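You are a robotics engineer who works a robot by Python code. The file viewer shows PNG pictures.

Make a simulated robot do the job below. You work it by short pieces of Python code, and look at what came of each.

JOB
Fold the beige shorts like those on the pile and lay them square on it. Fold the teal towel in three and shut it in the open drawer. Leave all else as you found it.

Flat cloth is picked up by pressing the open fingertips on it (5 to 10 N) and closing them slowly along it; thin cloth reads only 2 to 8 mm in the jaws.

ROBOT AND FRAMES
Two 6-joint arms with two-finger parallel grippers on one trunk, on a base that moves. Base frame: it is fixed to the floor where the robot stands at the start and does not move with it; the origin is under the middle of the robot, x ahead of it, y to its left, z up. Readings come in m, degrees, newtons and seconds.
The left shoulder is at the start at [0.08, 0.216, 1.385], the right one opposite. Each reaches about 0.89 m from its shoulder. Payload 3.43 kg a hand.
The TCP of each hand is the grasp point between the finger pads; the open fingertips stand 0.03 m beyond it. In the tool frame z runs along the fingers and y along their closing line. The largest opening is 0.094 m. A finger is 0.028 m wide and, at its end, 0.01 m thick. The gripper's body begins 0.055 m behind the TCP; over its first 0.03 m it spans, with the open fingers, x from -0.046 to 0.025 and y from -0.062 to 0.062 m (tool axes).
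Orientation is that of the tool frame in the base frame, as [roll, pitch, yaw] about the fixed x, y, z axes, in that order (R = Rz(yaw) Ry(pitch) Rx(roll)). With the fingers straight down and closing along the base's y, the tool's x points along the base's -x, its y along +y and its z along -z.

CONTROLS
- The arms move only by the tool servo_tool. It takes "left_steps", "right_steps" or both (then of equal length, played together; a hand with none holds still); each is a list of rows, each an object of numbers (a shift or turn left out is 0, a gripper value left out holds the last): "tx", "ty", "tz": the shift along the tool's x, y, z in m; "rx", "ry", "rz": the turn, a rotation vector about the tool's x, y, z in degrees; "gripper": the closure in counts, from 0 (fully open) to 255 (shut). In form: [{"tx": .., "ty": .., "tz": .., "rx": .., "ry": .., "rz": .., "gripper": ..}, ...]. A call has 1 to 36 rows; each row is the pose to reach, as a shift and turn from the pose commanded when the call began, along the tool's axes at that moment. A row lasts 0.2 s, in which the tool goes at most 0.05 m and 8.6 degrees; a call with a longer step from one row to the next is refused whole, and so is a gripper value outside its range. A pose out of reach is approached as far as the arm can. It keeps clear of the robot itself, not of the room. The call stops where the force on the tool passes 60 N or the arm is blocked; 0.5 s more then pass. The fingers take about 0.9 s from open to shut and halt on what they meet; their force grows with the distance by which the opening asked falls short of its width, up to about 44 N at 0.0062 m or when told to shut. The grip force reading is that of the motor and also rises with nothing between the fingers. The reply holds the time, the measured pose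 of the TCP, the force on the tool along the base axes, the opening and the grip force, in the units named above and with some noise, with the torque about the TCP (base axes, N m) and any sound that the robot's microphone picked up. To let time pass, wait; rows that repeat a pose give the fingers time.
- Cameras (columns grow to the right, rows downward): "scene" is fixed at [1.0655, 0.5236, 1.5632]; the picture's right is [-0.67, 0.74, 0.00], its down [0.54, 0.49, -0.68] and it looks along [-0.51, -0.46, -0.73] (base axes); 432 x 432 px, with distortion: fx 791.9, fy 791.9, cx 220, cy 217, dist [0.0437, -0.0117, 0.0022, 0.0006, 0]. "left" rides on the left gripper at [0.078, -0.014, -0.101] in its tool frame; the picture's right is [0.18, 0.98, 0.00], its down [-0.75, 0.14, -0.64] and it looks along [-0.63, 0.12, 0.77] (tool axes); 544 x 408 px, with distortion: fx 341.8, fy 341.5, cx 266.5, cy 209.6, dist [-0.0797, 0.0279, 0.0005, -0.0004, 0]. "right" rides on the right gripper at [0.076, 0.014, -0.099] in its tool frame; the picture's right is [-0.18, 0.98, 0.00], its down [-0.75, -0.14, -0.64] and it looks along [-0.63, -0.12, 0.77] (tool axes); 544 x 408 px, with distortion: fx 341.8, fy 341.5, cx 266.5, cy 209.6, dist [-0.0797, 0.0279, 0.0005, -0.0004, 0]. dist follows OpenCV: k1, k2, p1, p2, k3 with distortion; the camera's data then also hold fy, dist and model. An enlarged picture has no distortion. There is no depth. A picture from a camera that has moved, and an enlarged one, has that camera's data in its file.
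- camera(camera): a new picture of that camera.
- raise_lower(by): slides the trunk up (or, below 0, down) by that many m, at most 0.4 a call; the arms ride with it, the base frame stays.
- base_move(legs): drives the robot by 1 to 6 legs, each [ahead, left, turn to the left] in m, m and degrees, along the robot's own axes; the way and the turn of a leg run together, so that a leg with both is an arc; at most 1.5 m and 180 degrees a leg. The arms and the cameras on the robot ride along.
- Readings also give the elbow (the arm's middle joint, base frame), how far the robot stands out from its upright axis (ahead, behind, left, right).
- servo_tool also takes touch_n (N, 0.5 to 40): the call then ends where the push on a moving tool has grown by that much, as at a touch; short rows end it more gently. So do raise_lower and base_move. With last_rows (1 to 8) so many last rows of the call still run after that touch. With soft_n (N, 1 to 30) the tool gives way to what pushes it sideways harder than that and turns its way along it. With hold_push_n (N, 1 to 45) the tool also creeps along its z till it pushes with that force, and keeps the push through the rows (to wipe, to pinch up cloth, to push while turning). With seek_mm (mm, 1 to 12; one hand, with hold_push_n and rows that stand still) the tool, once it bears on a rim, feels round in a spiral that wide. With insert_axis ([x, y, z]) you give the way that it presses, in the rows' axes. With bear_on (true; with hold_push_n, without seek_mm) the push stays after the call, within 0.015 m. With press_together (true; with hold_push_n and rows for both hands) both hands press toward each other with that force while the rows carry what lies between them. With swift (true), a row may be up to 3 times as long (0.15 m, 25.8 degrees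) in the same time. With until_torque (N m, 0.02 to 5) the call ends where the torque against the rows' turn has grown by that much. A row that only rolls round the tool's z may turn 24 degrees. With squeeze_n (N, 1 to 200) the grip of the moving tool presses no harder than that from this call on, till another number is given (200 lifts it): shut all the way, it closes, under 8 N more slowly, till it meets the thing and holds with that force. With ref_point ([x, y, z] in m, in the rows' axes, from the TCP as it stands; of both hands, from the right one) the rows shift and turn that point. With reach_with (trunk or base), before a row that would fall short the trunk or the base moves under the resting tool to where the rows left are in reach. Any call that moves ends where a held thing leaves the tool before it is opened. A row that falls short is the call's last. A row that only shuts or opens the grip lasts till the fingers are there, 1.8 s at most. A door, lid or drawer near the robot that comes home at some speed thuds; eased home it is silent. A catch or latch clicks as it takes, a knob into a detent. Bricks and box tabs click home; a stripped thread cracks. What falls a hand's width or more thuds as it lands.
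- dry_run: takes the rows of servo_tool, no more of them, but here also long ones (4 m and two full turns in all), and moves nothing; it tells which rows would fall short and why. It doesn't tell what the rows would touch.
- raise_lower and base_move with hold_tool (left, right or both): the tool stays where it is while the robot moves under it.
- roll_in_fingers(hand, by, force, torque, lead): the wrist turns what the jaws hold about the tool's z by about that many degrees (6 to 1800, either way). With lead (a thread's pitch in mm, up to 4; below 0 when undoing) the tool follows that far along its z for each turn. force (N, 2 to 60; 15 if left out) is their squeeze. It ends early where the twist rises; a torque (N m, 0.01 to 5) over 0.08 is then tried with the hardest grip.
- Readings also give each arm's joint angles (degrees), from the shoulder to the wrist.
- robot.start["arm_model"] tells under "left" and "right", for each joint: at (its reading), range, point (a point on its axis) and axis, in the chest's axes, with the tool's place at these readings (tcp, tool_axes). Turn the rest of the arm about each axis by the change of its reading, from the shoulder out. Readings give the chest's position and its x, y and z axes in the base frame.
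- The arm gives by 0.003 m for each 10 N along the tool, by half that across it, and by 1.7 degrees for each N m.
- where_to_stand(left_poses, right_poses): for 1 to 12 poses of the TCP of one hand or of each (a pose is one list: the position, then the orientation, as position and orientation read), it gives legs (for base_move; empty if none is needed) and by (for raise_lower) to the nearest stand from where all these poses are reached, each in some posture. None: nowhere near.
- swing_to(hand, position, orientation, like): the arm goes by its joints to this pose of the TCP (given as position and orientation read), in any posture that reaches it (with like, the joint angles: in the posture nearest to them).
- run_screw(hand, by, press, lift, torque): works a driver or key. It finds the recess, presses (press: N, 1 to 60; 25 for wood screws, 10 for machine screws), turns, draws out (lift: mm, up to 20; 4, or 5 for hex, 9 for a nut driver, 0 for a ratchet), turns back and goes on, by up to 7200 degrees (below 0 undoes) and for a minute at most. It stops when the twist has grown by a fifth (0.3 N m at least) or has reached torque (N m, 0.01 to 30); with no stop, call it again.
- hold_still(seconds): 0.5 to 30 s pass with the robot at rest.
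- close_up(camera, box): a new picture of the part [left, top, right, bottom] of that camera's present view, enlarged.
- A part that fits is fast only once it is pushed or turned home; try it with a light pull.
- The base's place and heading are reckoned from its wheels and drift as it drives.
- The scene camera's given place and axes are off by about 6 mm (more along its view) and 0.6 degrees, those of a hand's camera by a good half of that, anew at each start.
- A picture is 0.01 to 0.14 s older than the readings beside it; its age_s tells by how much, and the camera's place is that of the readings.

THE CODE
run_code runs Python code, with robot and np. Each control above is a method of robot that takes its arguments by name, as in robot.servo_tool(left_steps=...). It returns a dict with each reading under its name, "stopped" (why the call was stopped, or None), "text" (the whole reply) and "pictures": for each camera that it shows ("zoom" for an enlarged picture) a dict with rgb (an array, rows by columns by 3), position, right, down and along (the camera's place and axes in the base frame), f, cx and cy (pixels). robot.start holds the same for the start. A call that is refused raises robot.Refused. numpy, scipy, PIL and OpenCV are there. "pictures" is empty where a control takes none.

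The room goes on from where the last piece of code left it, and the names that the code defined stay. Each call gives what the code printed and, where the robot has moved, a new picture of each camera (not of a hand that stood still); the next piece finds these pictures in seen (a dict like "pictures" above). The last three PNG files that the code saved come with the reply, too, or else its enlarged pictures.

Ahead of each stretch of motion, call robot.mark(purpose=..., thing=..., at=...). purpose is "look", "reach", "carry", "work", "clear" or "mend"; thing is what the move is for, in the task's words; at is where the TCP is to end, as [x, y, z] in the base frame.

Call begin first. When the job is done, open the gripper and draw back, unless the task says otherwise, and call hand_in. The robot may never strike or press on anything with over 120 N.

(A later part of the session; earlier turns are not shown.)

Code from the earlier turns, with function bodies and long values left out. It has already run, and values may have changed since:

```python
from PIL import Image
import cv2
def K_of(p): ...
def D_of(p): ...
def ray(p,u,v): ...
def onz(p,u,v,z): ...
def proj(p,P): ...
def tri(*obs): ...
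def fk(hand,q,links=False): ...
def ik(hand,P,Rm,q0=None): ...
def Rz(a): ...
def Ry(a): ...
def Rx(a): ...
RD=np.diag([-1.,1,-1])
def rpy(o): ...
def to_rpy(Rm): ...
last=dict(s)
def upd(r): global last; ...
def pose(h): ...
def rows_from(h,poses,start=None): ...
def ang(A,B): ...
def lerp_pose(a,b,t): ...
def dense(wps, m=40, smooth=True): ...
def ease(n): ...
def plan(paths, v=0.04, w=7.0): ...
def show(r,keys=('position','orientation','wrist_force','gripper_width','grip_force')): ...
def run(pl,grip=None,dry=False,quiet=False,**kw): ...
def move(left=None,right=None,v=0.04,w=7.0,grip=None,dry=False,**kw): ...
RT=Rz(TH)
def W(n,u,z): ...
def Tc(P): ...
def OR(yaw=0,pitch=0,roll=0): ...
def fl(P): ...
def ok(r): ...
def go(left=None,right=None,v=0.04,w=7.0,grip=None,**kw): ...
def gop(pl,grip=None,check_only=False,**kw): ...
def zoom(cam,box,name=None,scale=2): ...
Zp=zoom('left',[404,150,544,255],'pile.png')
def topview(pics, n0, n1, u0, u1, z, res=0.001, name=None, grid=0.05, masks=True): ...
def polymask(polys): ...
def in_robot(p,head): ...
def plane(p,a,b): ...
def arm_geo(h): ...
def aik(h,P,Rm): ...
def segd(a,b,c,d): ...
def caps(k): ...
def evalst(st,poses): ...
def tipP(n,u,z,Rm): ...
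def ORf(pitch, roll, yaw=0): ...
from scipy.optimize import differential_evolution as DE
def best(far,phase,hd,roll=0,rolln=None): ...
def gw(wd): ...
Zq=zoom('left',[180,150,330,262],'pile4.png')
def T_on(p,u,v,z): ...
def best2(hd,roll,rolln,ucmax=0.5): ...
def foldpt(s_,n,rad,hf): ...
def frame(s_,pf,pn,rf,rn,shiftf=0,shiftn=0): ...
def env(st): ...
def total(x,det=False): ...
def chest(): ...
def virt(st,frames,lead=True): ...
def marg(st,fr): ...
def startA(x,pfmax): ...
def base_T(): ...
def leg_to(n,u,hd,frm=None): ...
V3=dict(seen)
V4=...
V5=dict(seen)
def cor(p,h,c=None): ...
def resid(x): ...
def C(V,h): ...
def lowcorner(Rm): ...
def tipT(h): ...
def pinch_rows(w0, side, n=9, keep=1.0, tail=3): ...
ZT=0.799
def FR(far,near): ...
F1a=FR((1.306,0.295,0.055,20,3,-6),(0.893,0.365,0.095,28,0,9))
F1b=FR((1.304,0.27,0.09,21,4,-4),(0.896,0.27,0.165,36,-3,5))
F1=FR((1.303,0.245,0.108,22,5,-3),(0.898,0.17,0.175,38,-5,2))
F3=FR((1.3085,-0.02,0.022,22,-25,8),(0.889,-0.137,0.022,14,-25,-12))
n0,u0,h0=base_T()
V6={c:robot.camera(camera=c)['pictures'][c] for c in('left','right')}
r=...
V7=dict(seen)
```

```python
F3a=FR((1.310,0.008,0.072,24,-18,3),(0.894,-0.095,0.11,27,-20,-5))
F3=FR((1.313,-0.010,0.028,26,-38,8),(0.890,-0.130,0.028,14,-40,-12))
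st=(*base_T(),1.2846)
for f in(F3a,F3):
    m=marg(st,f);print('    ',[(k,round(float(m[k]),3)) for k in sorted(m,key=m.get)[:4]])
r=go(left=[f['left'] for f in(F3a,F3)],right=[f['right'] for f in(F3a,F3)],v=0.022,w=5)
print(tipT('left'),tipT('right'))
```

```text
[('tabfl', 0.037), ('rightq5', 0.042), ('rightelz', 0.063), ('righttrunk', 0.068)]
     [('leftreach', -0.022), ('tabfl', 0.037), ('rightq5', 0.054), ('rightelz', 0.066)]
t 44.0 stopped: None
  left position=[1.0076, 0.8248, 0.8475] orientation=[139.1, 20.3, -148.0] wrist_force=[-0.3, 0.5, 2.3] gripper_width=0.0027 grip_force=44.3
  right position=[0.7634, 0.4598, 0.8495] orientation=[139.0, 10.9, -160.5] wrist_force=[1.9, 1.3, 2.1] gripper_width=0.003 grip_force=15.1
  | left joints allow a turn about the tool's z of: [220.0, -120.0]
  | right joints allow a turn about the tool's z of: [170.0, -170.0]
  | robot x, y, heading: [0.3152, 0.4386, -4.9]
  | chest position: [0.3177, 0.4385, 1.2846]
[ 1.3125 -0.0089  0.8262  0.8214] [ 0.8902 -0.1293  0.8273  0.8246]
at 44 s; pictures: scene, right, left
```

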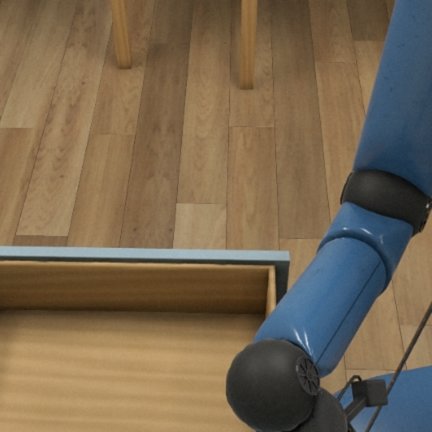

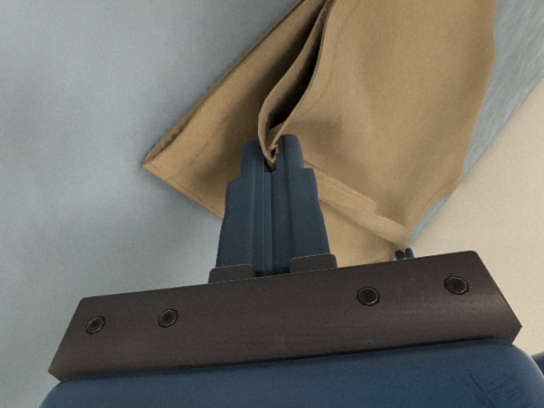

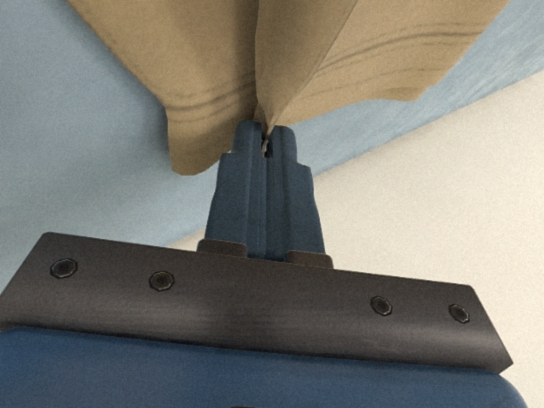

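```python
V8=dict(seen)
print('hemR lower',T_on(C(V8,'right'),143,164,0.803),T_on(C(V8,'right'),300,0,0.803),'upper hem',T_on(C(V8,'right'),334,0,0.81))
print('waistR lower',T_on(C(V8,'left'),173,170,0.805),'fold',T_on(C(V8,'left'),420,99,0.808),T_on(C(V8,'left'),505,5,0.808))
print('fold R',T_on(C(V8,'right'),497,45,0.808),T_on(C(V8,'right'),460,180,0.808))
_=zoom('right',[270,100,480,280],'a.png');_=zoom('left',[150,0,450,200],'b.png')
_=topview([(C(V8,'right'),None)],0.8,1.45,-0.3,0.3,0.808,res=0.0008,name='top.png')
```

```text
hemR lower [ 0.8565 -0.1695  0.803 ] [ 0.8527 -0.0714  0.803 ] upper hem [ 0.8599 -0.0583  0.81  ]
waistR lower [ 1.3383 -0.0395  0.805 ] fold [1.3568 0.185  0.808 ] [1.2709 0.1864 0.808 ]
fold R [1.0606 0.1697 0.808 ] [1.3654 0.1839 0.808 ]
at 45 s; pictures: a.png, b.png, top.png
```

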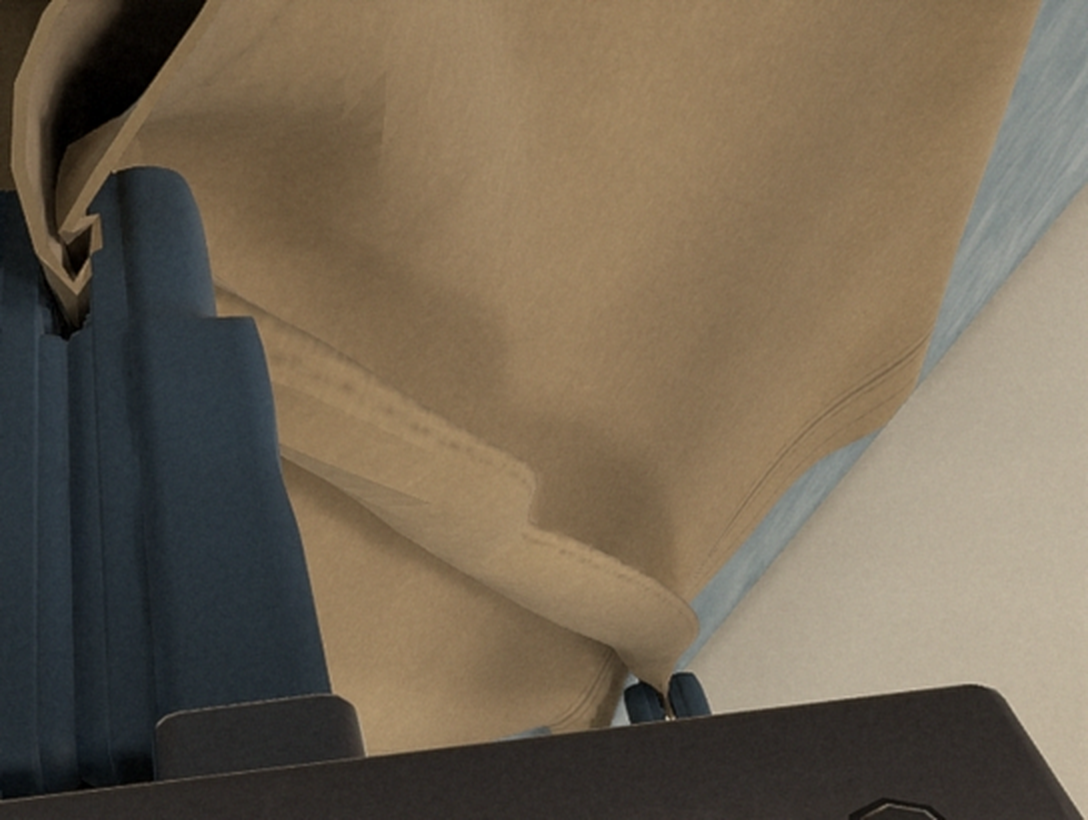

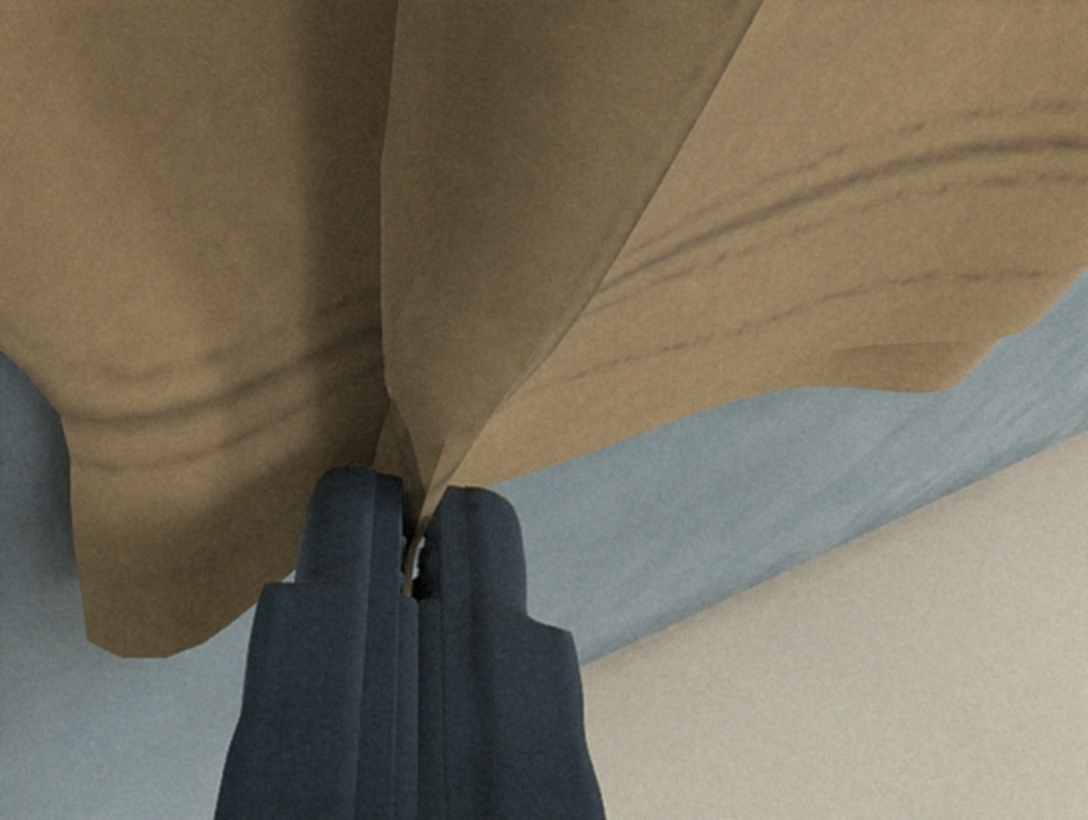

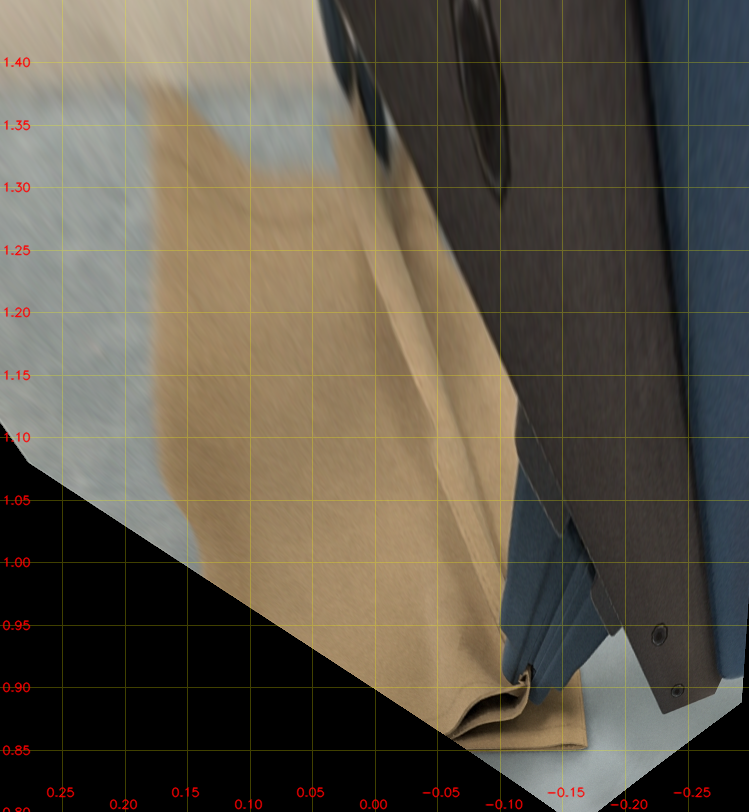

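```python
G1=FR((1.313,-0.016,0.026,27,-38,8),(0.888,-0.140,0.026,14,-46,-12))
G2=FR((1.311,-0.055,0.034,33,-32,6),(0.886,-0.185,0.034,14,-46,-12))
G3=FR((1.27,-0.075,0.11,30,-18,0),(0.875,-0.21,0.10,22,-28,-8))
pl=plan({h:dense([pose(h),G1[h]]) for h in G1},v=0.008,w=4)
n1=len(pl['left'])
for h in pl: pl[h]+=[G1[h]]*3
p2=plan({h:dense([G1[h],G2[h],G3[h]]) for h in G1},v=0.018,w=5)
for h in pl: pl[h]+=p2[h]
n=len(pl['left']);g=[255.]*n1+[gw(0.022)]*(n-n1)
robot.mark(purpose='clear',thing='beige shorts',at=fl(G3['left'][0]))
r=gop(pl,grip={'left':g,'right':g})
```

```text
t 49.0 stopped: None
  left position=[1.0092, 0.7525, 0.9341] orientation=[159.2, 28.4, -150.0] wrist_force=[0.6, 2.0, 1.5] gripper_width=0.0216 grip_force=0.0
  right position=[0.7991, 0.3914, 0.9234] orientation=[150.2, 19.0, -158.4] wrist_force=[-3.5, -2.3, 0.3] gripper_width=0.0222 grip_force=0.1
  | left joints allow a turn about the tool's z of: [200.0, -140.0]
  | right joints allow a turn about the tool's z of: [170.0, -170.0]
  | robot x, y, heading: [0.3152, 0.4386, -4.9]
  | chest position: [0.3177, 0.4384, 1.2843]
at 49 s; pictures: scene, right, left
```

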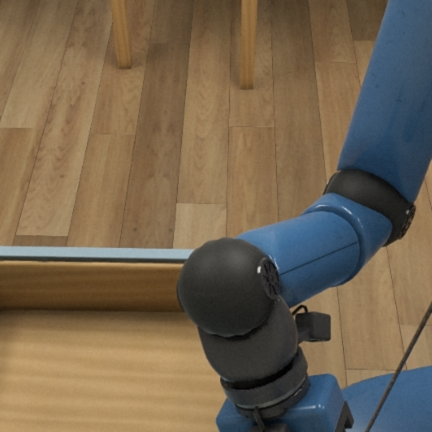

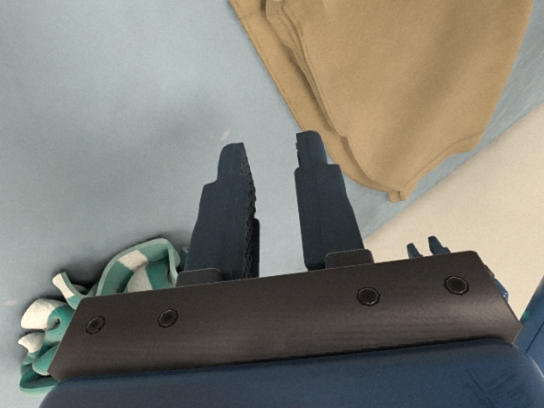

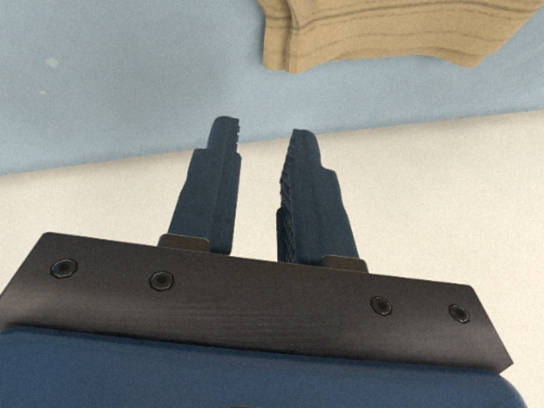

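```python
V9=dict(seen)
_=zoom('right',[210,0,390,135],'a.png');_=zoom('right',[300,70,500,220],'b.png');_=zoom('left',[230,0,400,127],'c.png')
```

```text
at 49 s; pictures: a.png, b.png, c.png
```

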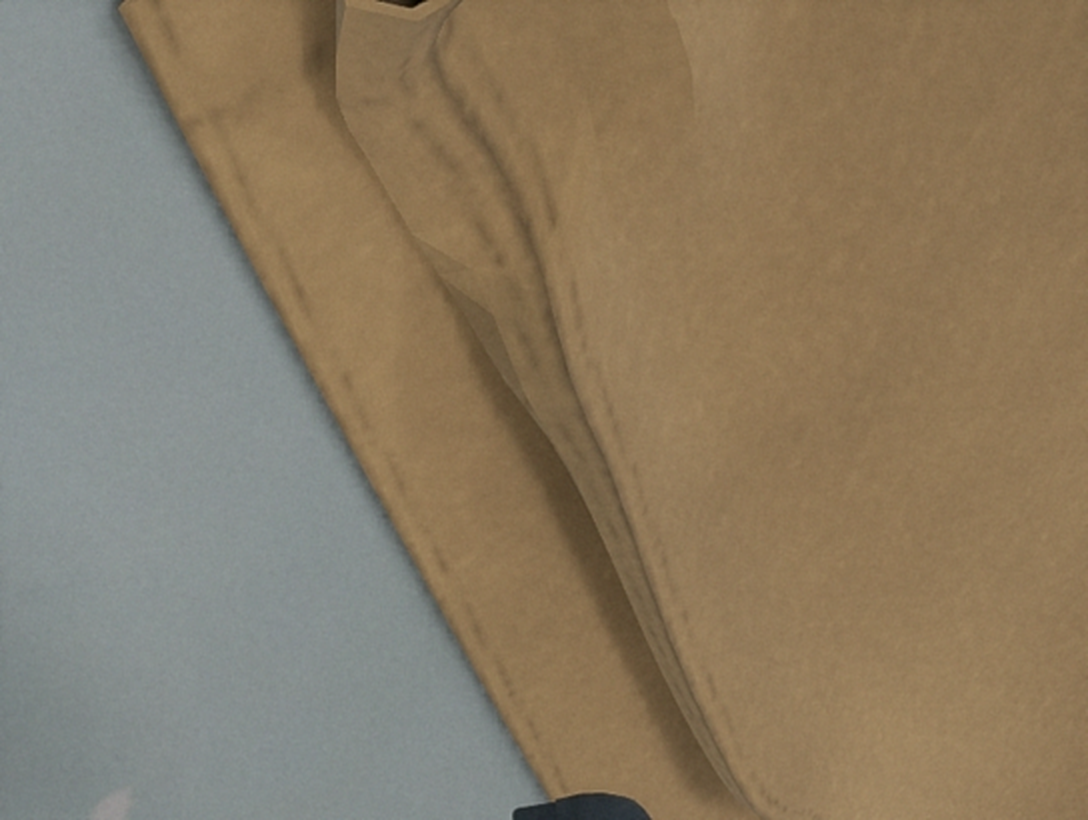

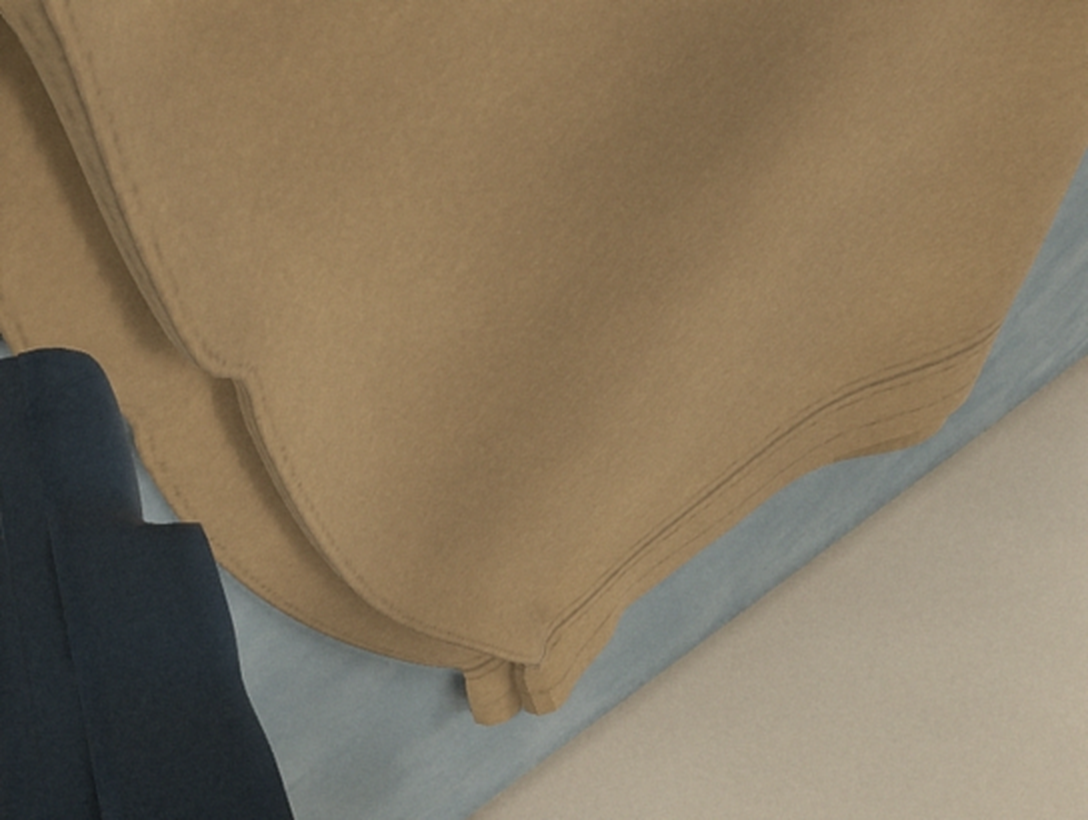

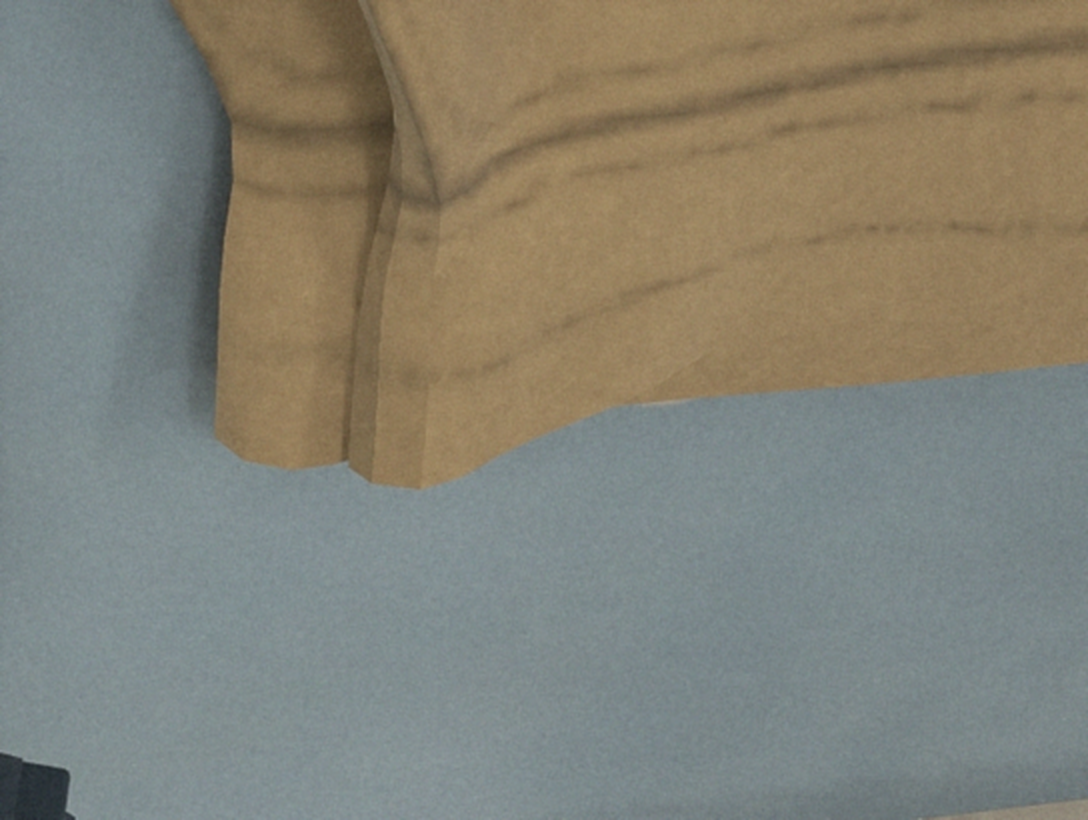

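```python
HL=(W(1.075,0.16,1.04),OR(-90));HR=(W(1.075,-0.15,1.04),OR(90))
robot.mark(purpose='reach',thing='beige shorts, both ends of the cross fold',at=fl(W(1.075,0.12,0.835)))
show(upd(robot.raise_lower(by=0.195)))
r=upd(robot.base_move(legs=[leg_to(0.53,0.035,0)]));show(r);print(base_T(),tipT('left'),tipT('right'))
l0,r0=pose('left'),pose('right')
def mid(a,b,t,pitch):
    P,Rm=lerp_pose(a,b,t);return P,RT@Ry(-pitch)@RT.T@Rm
r=go(left=[mid(l0,HL,.5,4),HL],right=[mid(r0,HR,.5,8),HR],grip={'left':gw(0.075),'right':gw(0.075)},w=8)
```

```text
t 52.0 stopped: None
  left position=[1.0095, 0.7518, 1.1284] orientation=[159.2, 28.3, -150.0] wrist_force=[1.9, 0.9, 2.0] gripper_width=0.0216 grip_force=0.0
  right position=[0.7998, 0.3915, 1.1173] orientation=[150.2, 19.0, -158.5] wrist_force=[-1.6, 0.3, 0.4] gripper_width=0.0222 grip_force=0.1
  | robot x, y, heading: [0.3152, 0.4386, -4.9]
  | chest position: [0.3182, 0.4383, 1.4794]
t 54.3 stopped: None
  left position=[0.6688, 1.0724, 1.1287] orientation=[159.3, 28.3, -106.6] wrist_force=[1.0, 1.4, 2.8] gripper_width=0.0216 grip_force=0.1
  right position=[0.7649, 0.6665, 1.1184] orientation=[150.2, 19.0, -115.0] wrist_force=[1.8, -0.5, 0.3] gripper_width=0.0222 grip_force=0.0
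  | robot x, y, heading: [0.3835, 0.3708, 38.6]
  | chest position: [0.3832, 0.3693, 1.4795]
(np.float64(0.532431024128444), np.float64(0.0328952055098661), -1.8999999999999986) [1.2104 0.3972 1.104  1.0974] [1.016  0.0271 1.0938 1.0892]
t 59.2 stopped: None
  left position=[0.7136, 0.819, 1.0397] orientation=[179.9, -0.1, 130.5] wrist_force=[-0.7, -0.2, 1.2] gripper_width=0.0756 grip_force=0.0
  right position=[0.9138, 0.5842, 1.0401] orientation=[179.7, 0.0, -49.5] wrist_force=[0.8, -0.1, 2.0] gripper_width=0.075 grip_force=0.0
  | left joints allow a turn about the tool's z of: [90.0, -250.0]
  | right joints allow a turn about the tool's z of: [250.0, -80.0]
  | robot x, y, heading: [0.3833, 0.3709, 38.5]
  | chest position: [0.3826, 0.369, 1.4795]
at 59 s; pictures: scene, right, left
```

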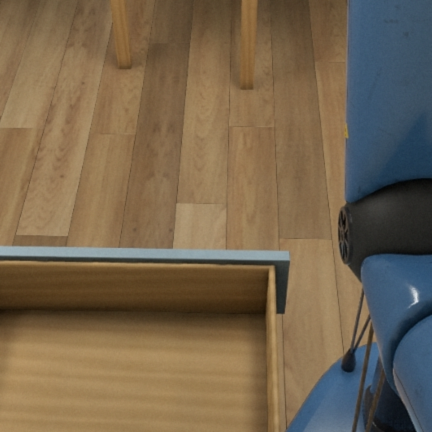

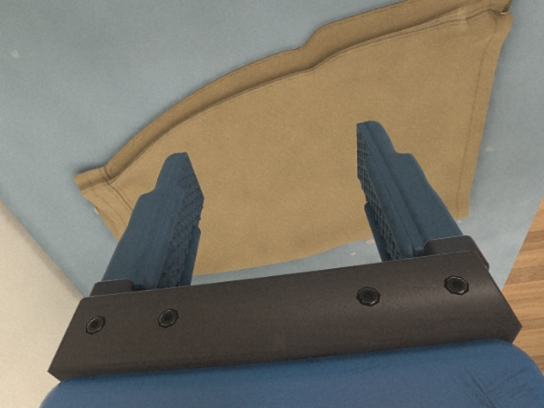

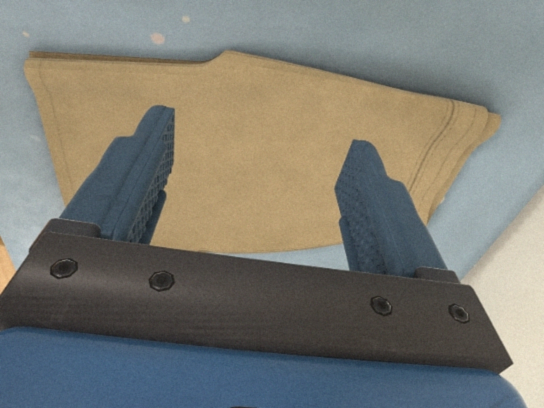

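```python
V10=dict(seen)
a=topview([(C(V10,'left'),None)],0.78,1.42,-0.25,0.25,0.808,res=0.0008,name='a.png')
b=topview([(C(V10,'right'),None)],0.78,1.42,-0.25,0.25,0.808,res=0.0008,name='b.png')
Image.fromarray(np.hstack([np.array(Image.open('a.png')),np.array(Image.open('b.png'))])).save('top.png')
_=zoom('right',[270,0,530,195],'a.png');_=zoom('left',[10,20,270,215],'b.png')
```

```text
at 59 s; pictures: top.png, a.png, b.png
```

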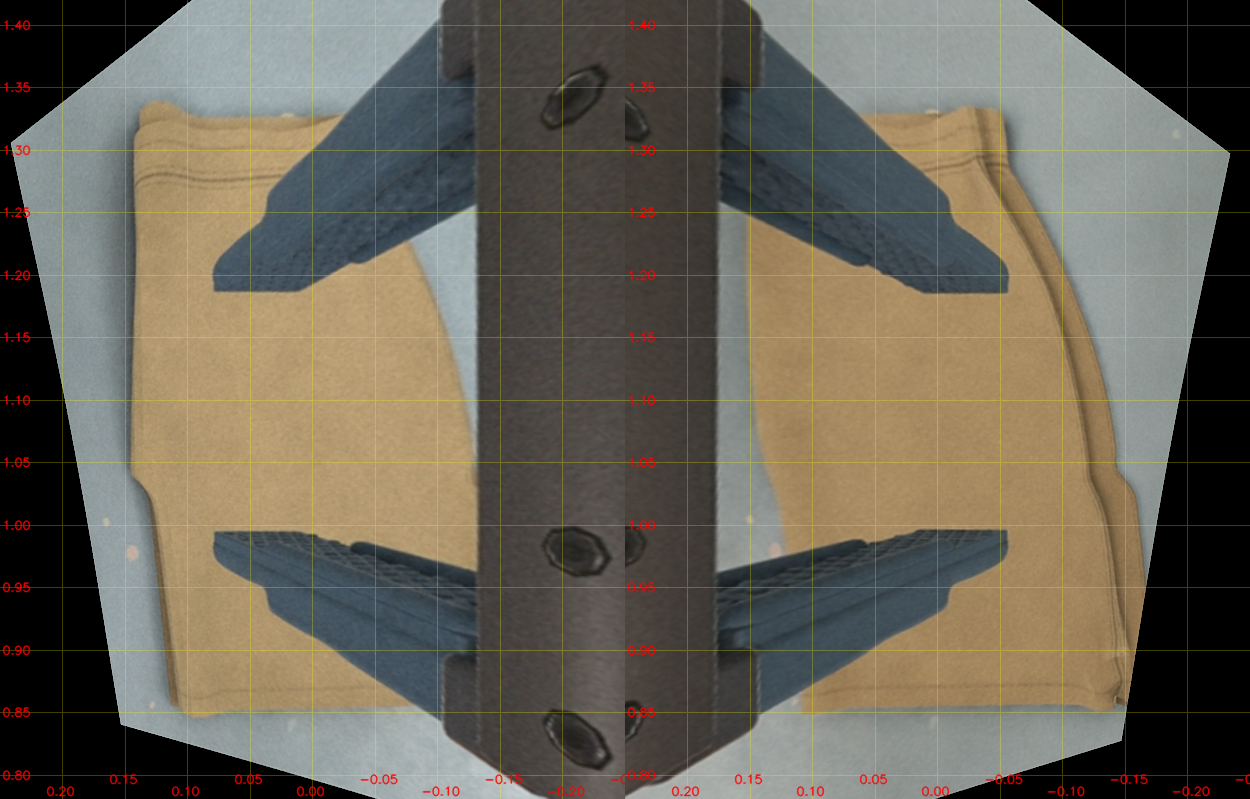

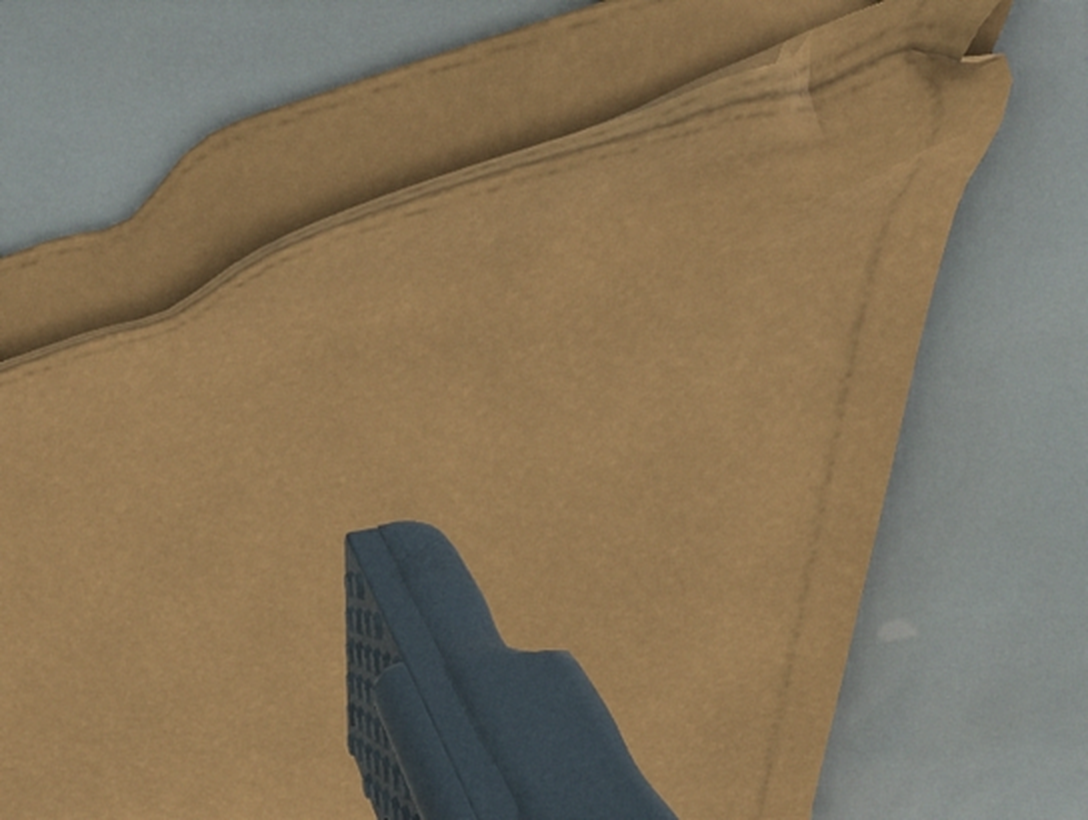

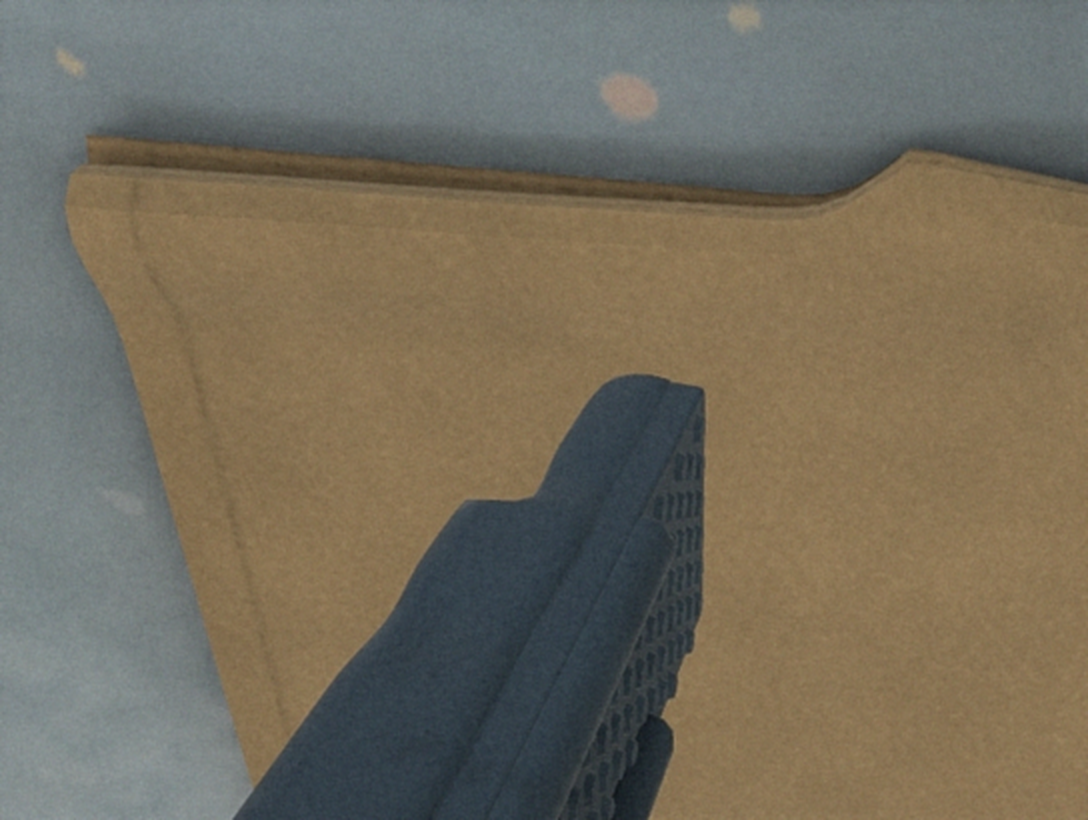

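```python
Zq_=cor(Zq,'left');Zp_=cor(Zp,'left')
ims=[]
for p in(Zq_,Zp_,C(V4,'right')):
    topview([(p,None)],0.93,1.33,0.56,0.94,0.823,res=0.0008,name='a.png');ims.append(np.array(Image.open('a.png')))
Image.fromarray(np.hstack(ims)).save('top.png')
for a,b in(((712,678),(900,778)),((315,192),(508,140)),((345,152),(552,118)),((462,688),(682,742))):
    X,e=tri((Zp_,a[0]/2,a[1]/2),(Zq_,b[0]/2,b[1]/2));print(Tc(X),np.round(e,4))
Image.fromarray(cv2.resize(V4['right']['rgb'][40:240,350:544],None,fx=5,fy=5,interpolation=cv2.INTER_CUBIC)).save('a.png')
Image.fromarray(cv2.resize(V5['right']['rgb'][190:290,430:544],None,fx=8,fy=8,interpolation=cv2.INTER_CUBIC)).save('b.png')
```

```text
[1.1671 0.8744 0.8217] [0.0007 0.0007]
[0.988  0.6152 0.8167] [0.0004 0.0004]
[0.9857 0.626  0.8032] [0.0013 0.0013]
[1.1967 0.8054 0.8186] [0.0005 0.0005]
at 59 s; pictures: top.png, a.png, b.png
```

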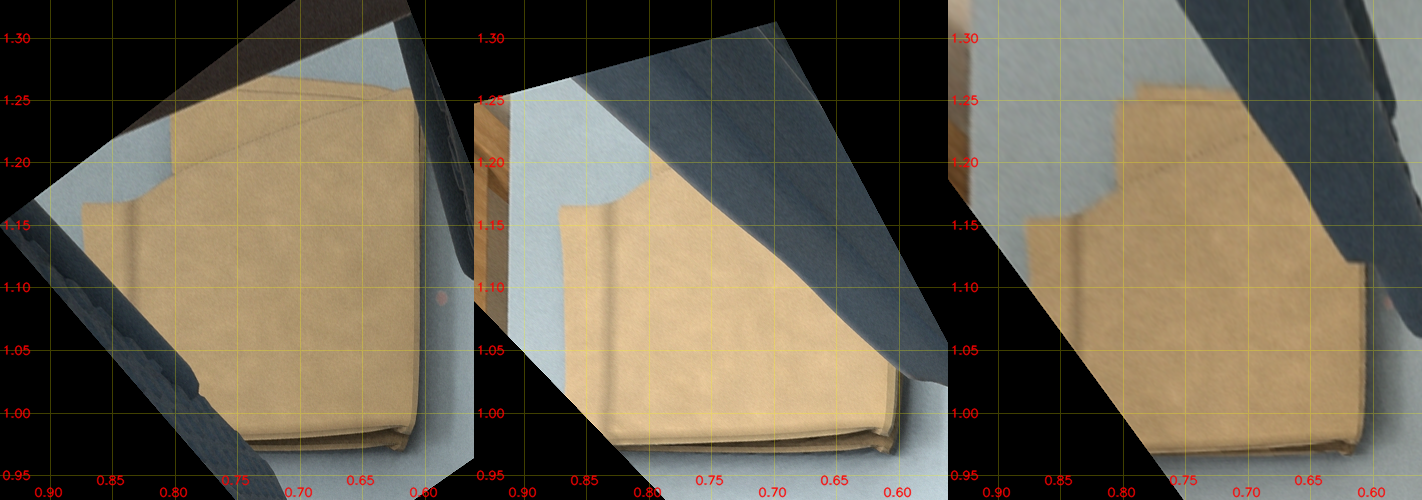

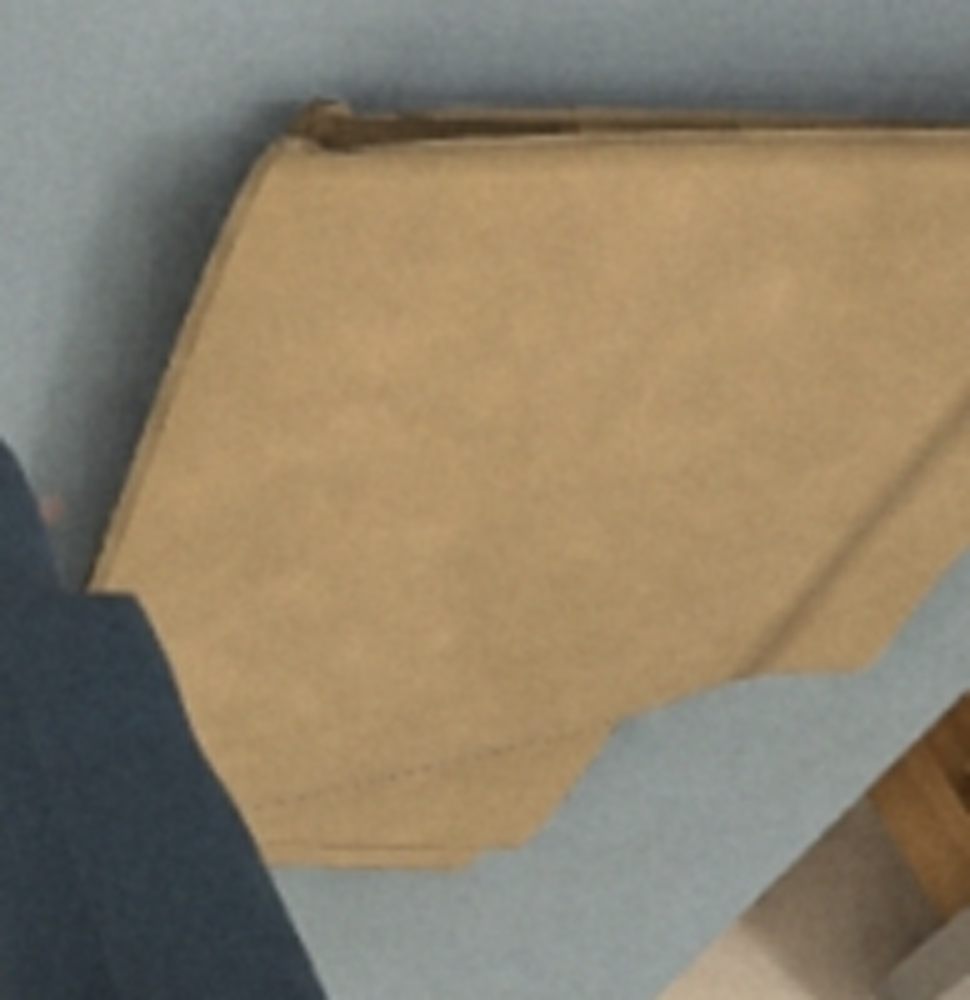

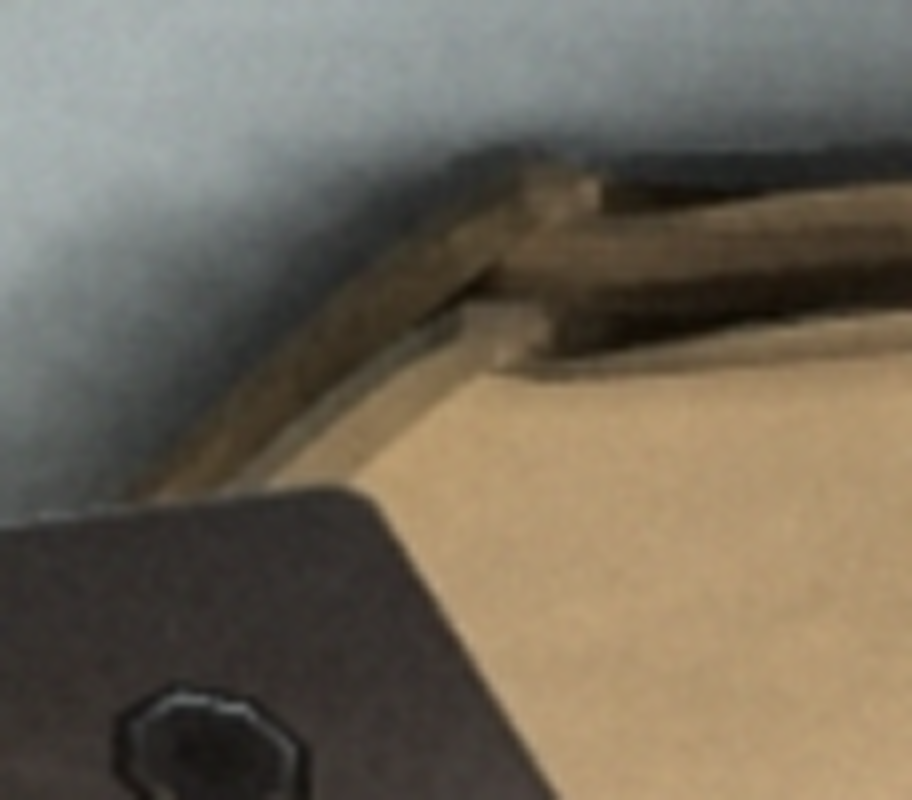

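```python
NF=1.066
RL=OR(-90);RR=OR(90)
PL=tipP(NF,0.103,ZT+0.012,RL);PR=tipP(NF,-0.088,ZT+0.012,RR)
robot.mark(purpose='reach',thing='beige shorts, both ends of the cross fold',at=fl(PL))
r=go(left=[(PL+[0,0,0.05],RL),(PL,RL)],right=[(PR+[0,0,0.05],RR),(PR,RR)],v=0.035,quiet=True)
print(tipT('left'),tipT('right'),last['left_wrist_force'],last['right_wrist_force'])
r=upd(robot.servo_tool(left_steps=[{}]*5,right_steps=[{}]*5,hold_push_n=8));show(r);print(tipT('left'),tipT('right'))
V11={c:robot.camera(camera=c)['pictures'][c] for c in('left','right')}
Image.fromarray(np.hstack([V11['left']['rgb'],V11['right']['rgb']])).save('mid.png')
if min(last['left_wrist_force'][2],last['right_wrist_force'][2])>4:
    r=upd(robot.servo_tool(left_steps=pinch_rows(0.075,1,n=13,keep=0),right_steps=pinch_rows(0.075,1,n=13,keep=0),hold_push_n=8));show(r);print(tipT('left'),tipT('right'))
```

```text
[1.066  0.1025 0.8117 0.8117] [ 1.067  -0.0882  0.8111  0.8111] [-0.3, 1.9, 2.7] [1.5, 0.1, 2.6]
t 62.7 stopped: None
  left position=[0.7438, 0.7705, 0.8371] orientation=[179.9, -0.1, 130.6] wrist_force=[1.4, 1.9, 4.6] gripper_width=0.0756 grip_force=0.0
  right position=[0.8687, 0.6256, 0.8355] orientation=[-179.9, 0.0, -49.5] wrist_force=[1.5, -0.2, 4.1] gripper_width=0.075 grip_force=0.1
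  | left joints allow a turn about the tool's z of: [100.0, -240.0]
  | right joints allow a turn about the tool's z of: [250.0, -90.0]
  | robot x, y, heading: [0.3833, 0.3709, 38.5]
  | chest position: [0.3823, 0.3686, 1.4795]
[1.066  0.1029 0.8071 0.8071] [ 1.0669 -0.0885  0.8055  0.8055]
t 68.3 stopped: None
  left position=[0.7444, 0.7698, 0.8396] orientation=[-179.9, 0.3, 130.5] wrist_force=[2.6, 0.4, 9.6] gripper_width=0.0093 grip_force=36.4
  right position=[0.8679, 0.6262, 0.8392] orientation=[-179.5, 0.3, -49.5] wrist_force=[-0.9, 0.1, 9.3] gripper_width=0.0093 grip_force=42.0
  | left joints allow a turn about the tool's z of: [100.0, -240.0]
  | right joints allow a turn about the tool's z of: [250.0, -90.0]
  | robot x, y, heading: [0.3833, 0.3708, 38.5]
  | chest position: [0.3806, 0.3674, 1.4794]
[1.0659 0.1018 0.8096 0.8095] [ 1.0669 -0.0873  0.8092  0.8091]
at 68 s; pictures: scene, right, left, mid.png
```

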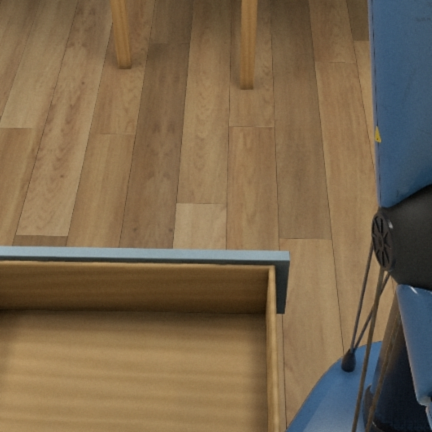

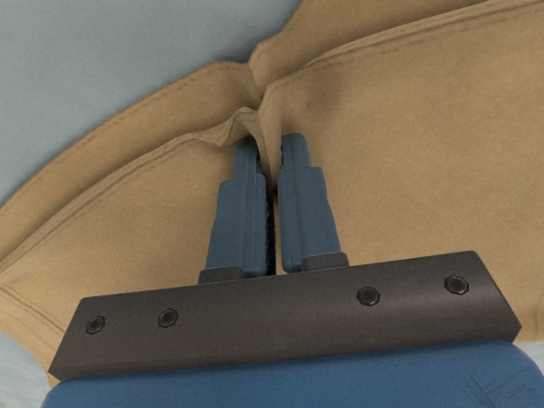

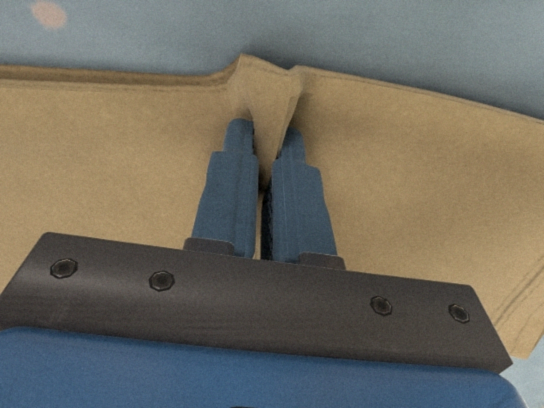

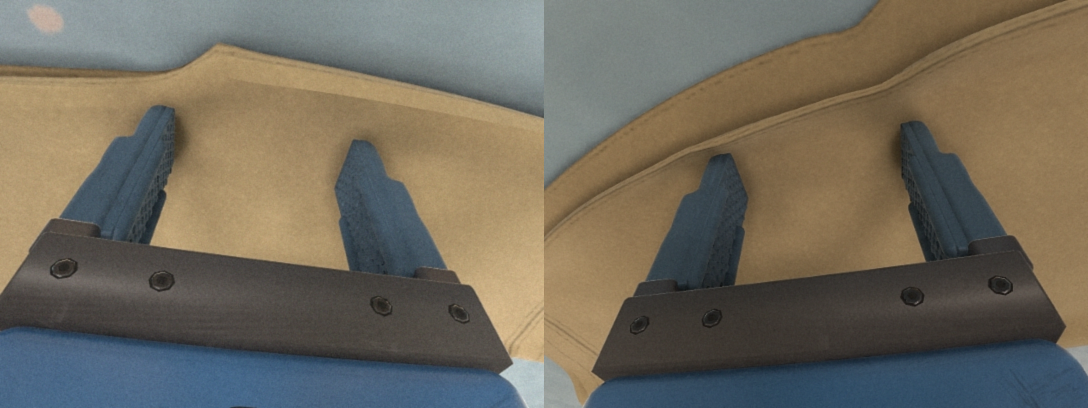

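```python
_=zoom('right',[180,30,360,165],'a.png');_=zoom('left',[180,40,380,190],'b.png')
```

```text
at 68 s; pictures: a.png, b.png
```

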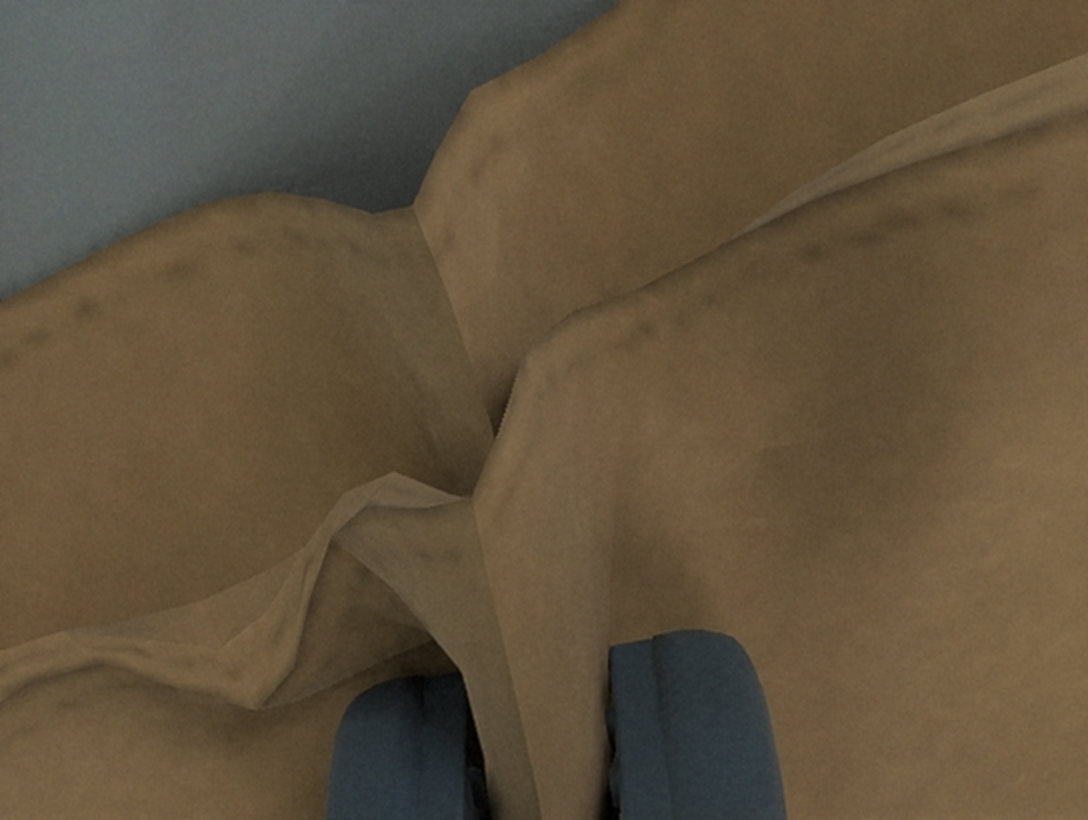

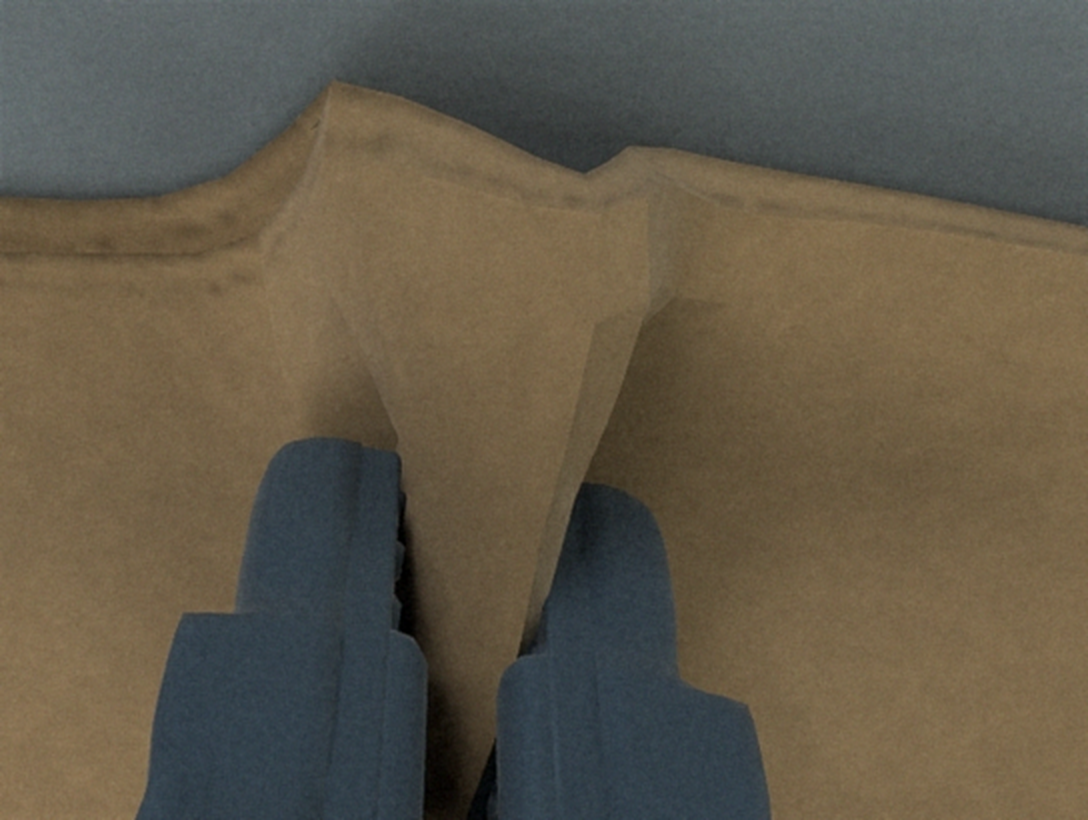

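```python
def layframe(u,z,tilt,nl=1.021,sep=0.189,pl_=0,pr_=0):
    Rl=RT@Rx(tilt)@Ry(-pl_)@RD;Rr=RT@Rx(tilt)@Ry(-pr_)@Rz(180)@RD
    return {'left':(tipP(nl,u,z,Rl),Rl),'right':(tipP(nl+sep,u,z,Rr),Rr)}
print(Tc(layframe(0.6,0.9,40)['left'][1][:,2]))
def lay_obj(x,det=False):
    hd,nc,uc,zc,t0,t1,t2,zc2=x;out={}
    for i,(fr,z_) in enumerate(((layframe(0.905,1.075,t0),zc),(layframe(0.78,0.965,t1),zc),(layframe(0.78,0.965,t1),zc2),(layframe(0.645,0.85,t2),zc2),(layframe(0.595,0.87,t2),zc2))):
        out.update({f'{i}'+k:v for k,v in marg((nc,uc,hd,z_),fr).items()})
    return out if det else -min(out.values())
for same in(True,False):
    f=(lambda x:lay_obj(np.r_[x,x[3]])) if same else lay_obj
    b=[(0,75),(0.42,0.58),(0.2,0.7),(1.2,1.5),(5,40),(20,50),(45,60)]+([] if same else [(1.2,1.5)])
    r=DE(f,b,maxiter=35,popsize=7,seed=3,polish=False,tol=1e-3);x=np.r_[r.x,r.x[3]] if same else r.x
    m=lay_obj(x,True);print(x.round(3),[(k,round(float(m[k]),3)) for k in sorted(m,key=m.get)[:7]])
```

```text
[-0.      0.6428 -0.766 ]
[54.846  0.553  0.31   1.2   38.513 37.528 45.062  1.2  ] [('4arms', 0.004), ('3arms', 0.005), ('0tabfr', 0.006), ('1tabfr', 0.006), ('2tabfr', 0.006), ('3tabfr', 0.006), ('4tabfr', 0.006)]
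[57.756  0.554  0.298  1.293 38.485 33.982 45.405  1.2  ] [('4arms', 0.005), ('3arms', 0.005), ('0tabfr', 0.006), ('1tabfr', 0.006), ('2tabfr', 0.006), ('3tabfr', 0.006), ('4tabfr', 0.006)]
at 68 s; pictures: none, as the robot has not moved
```

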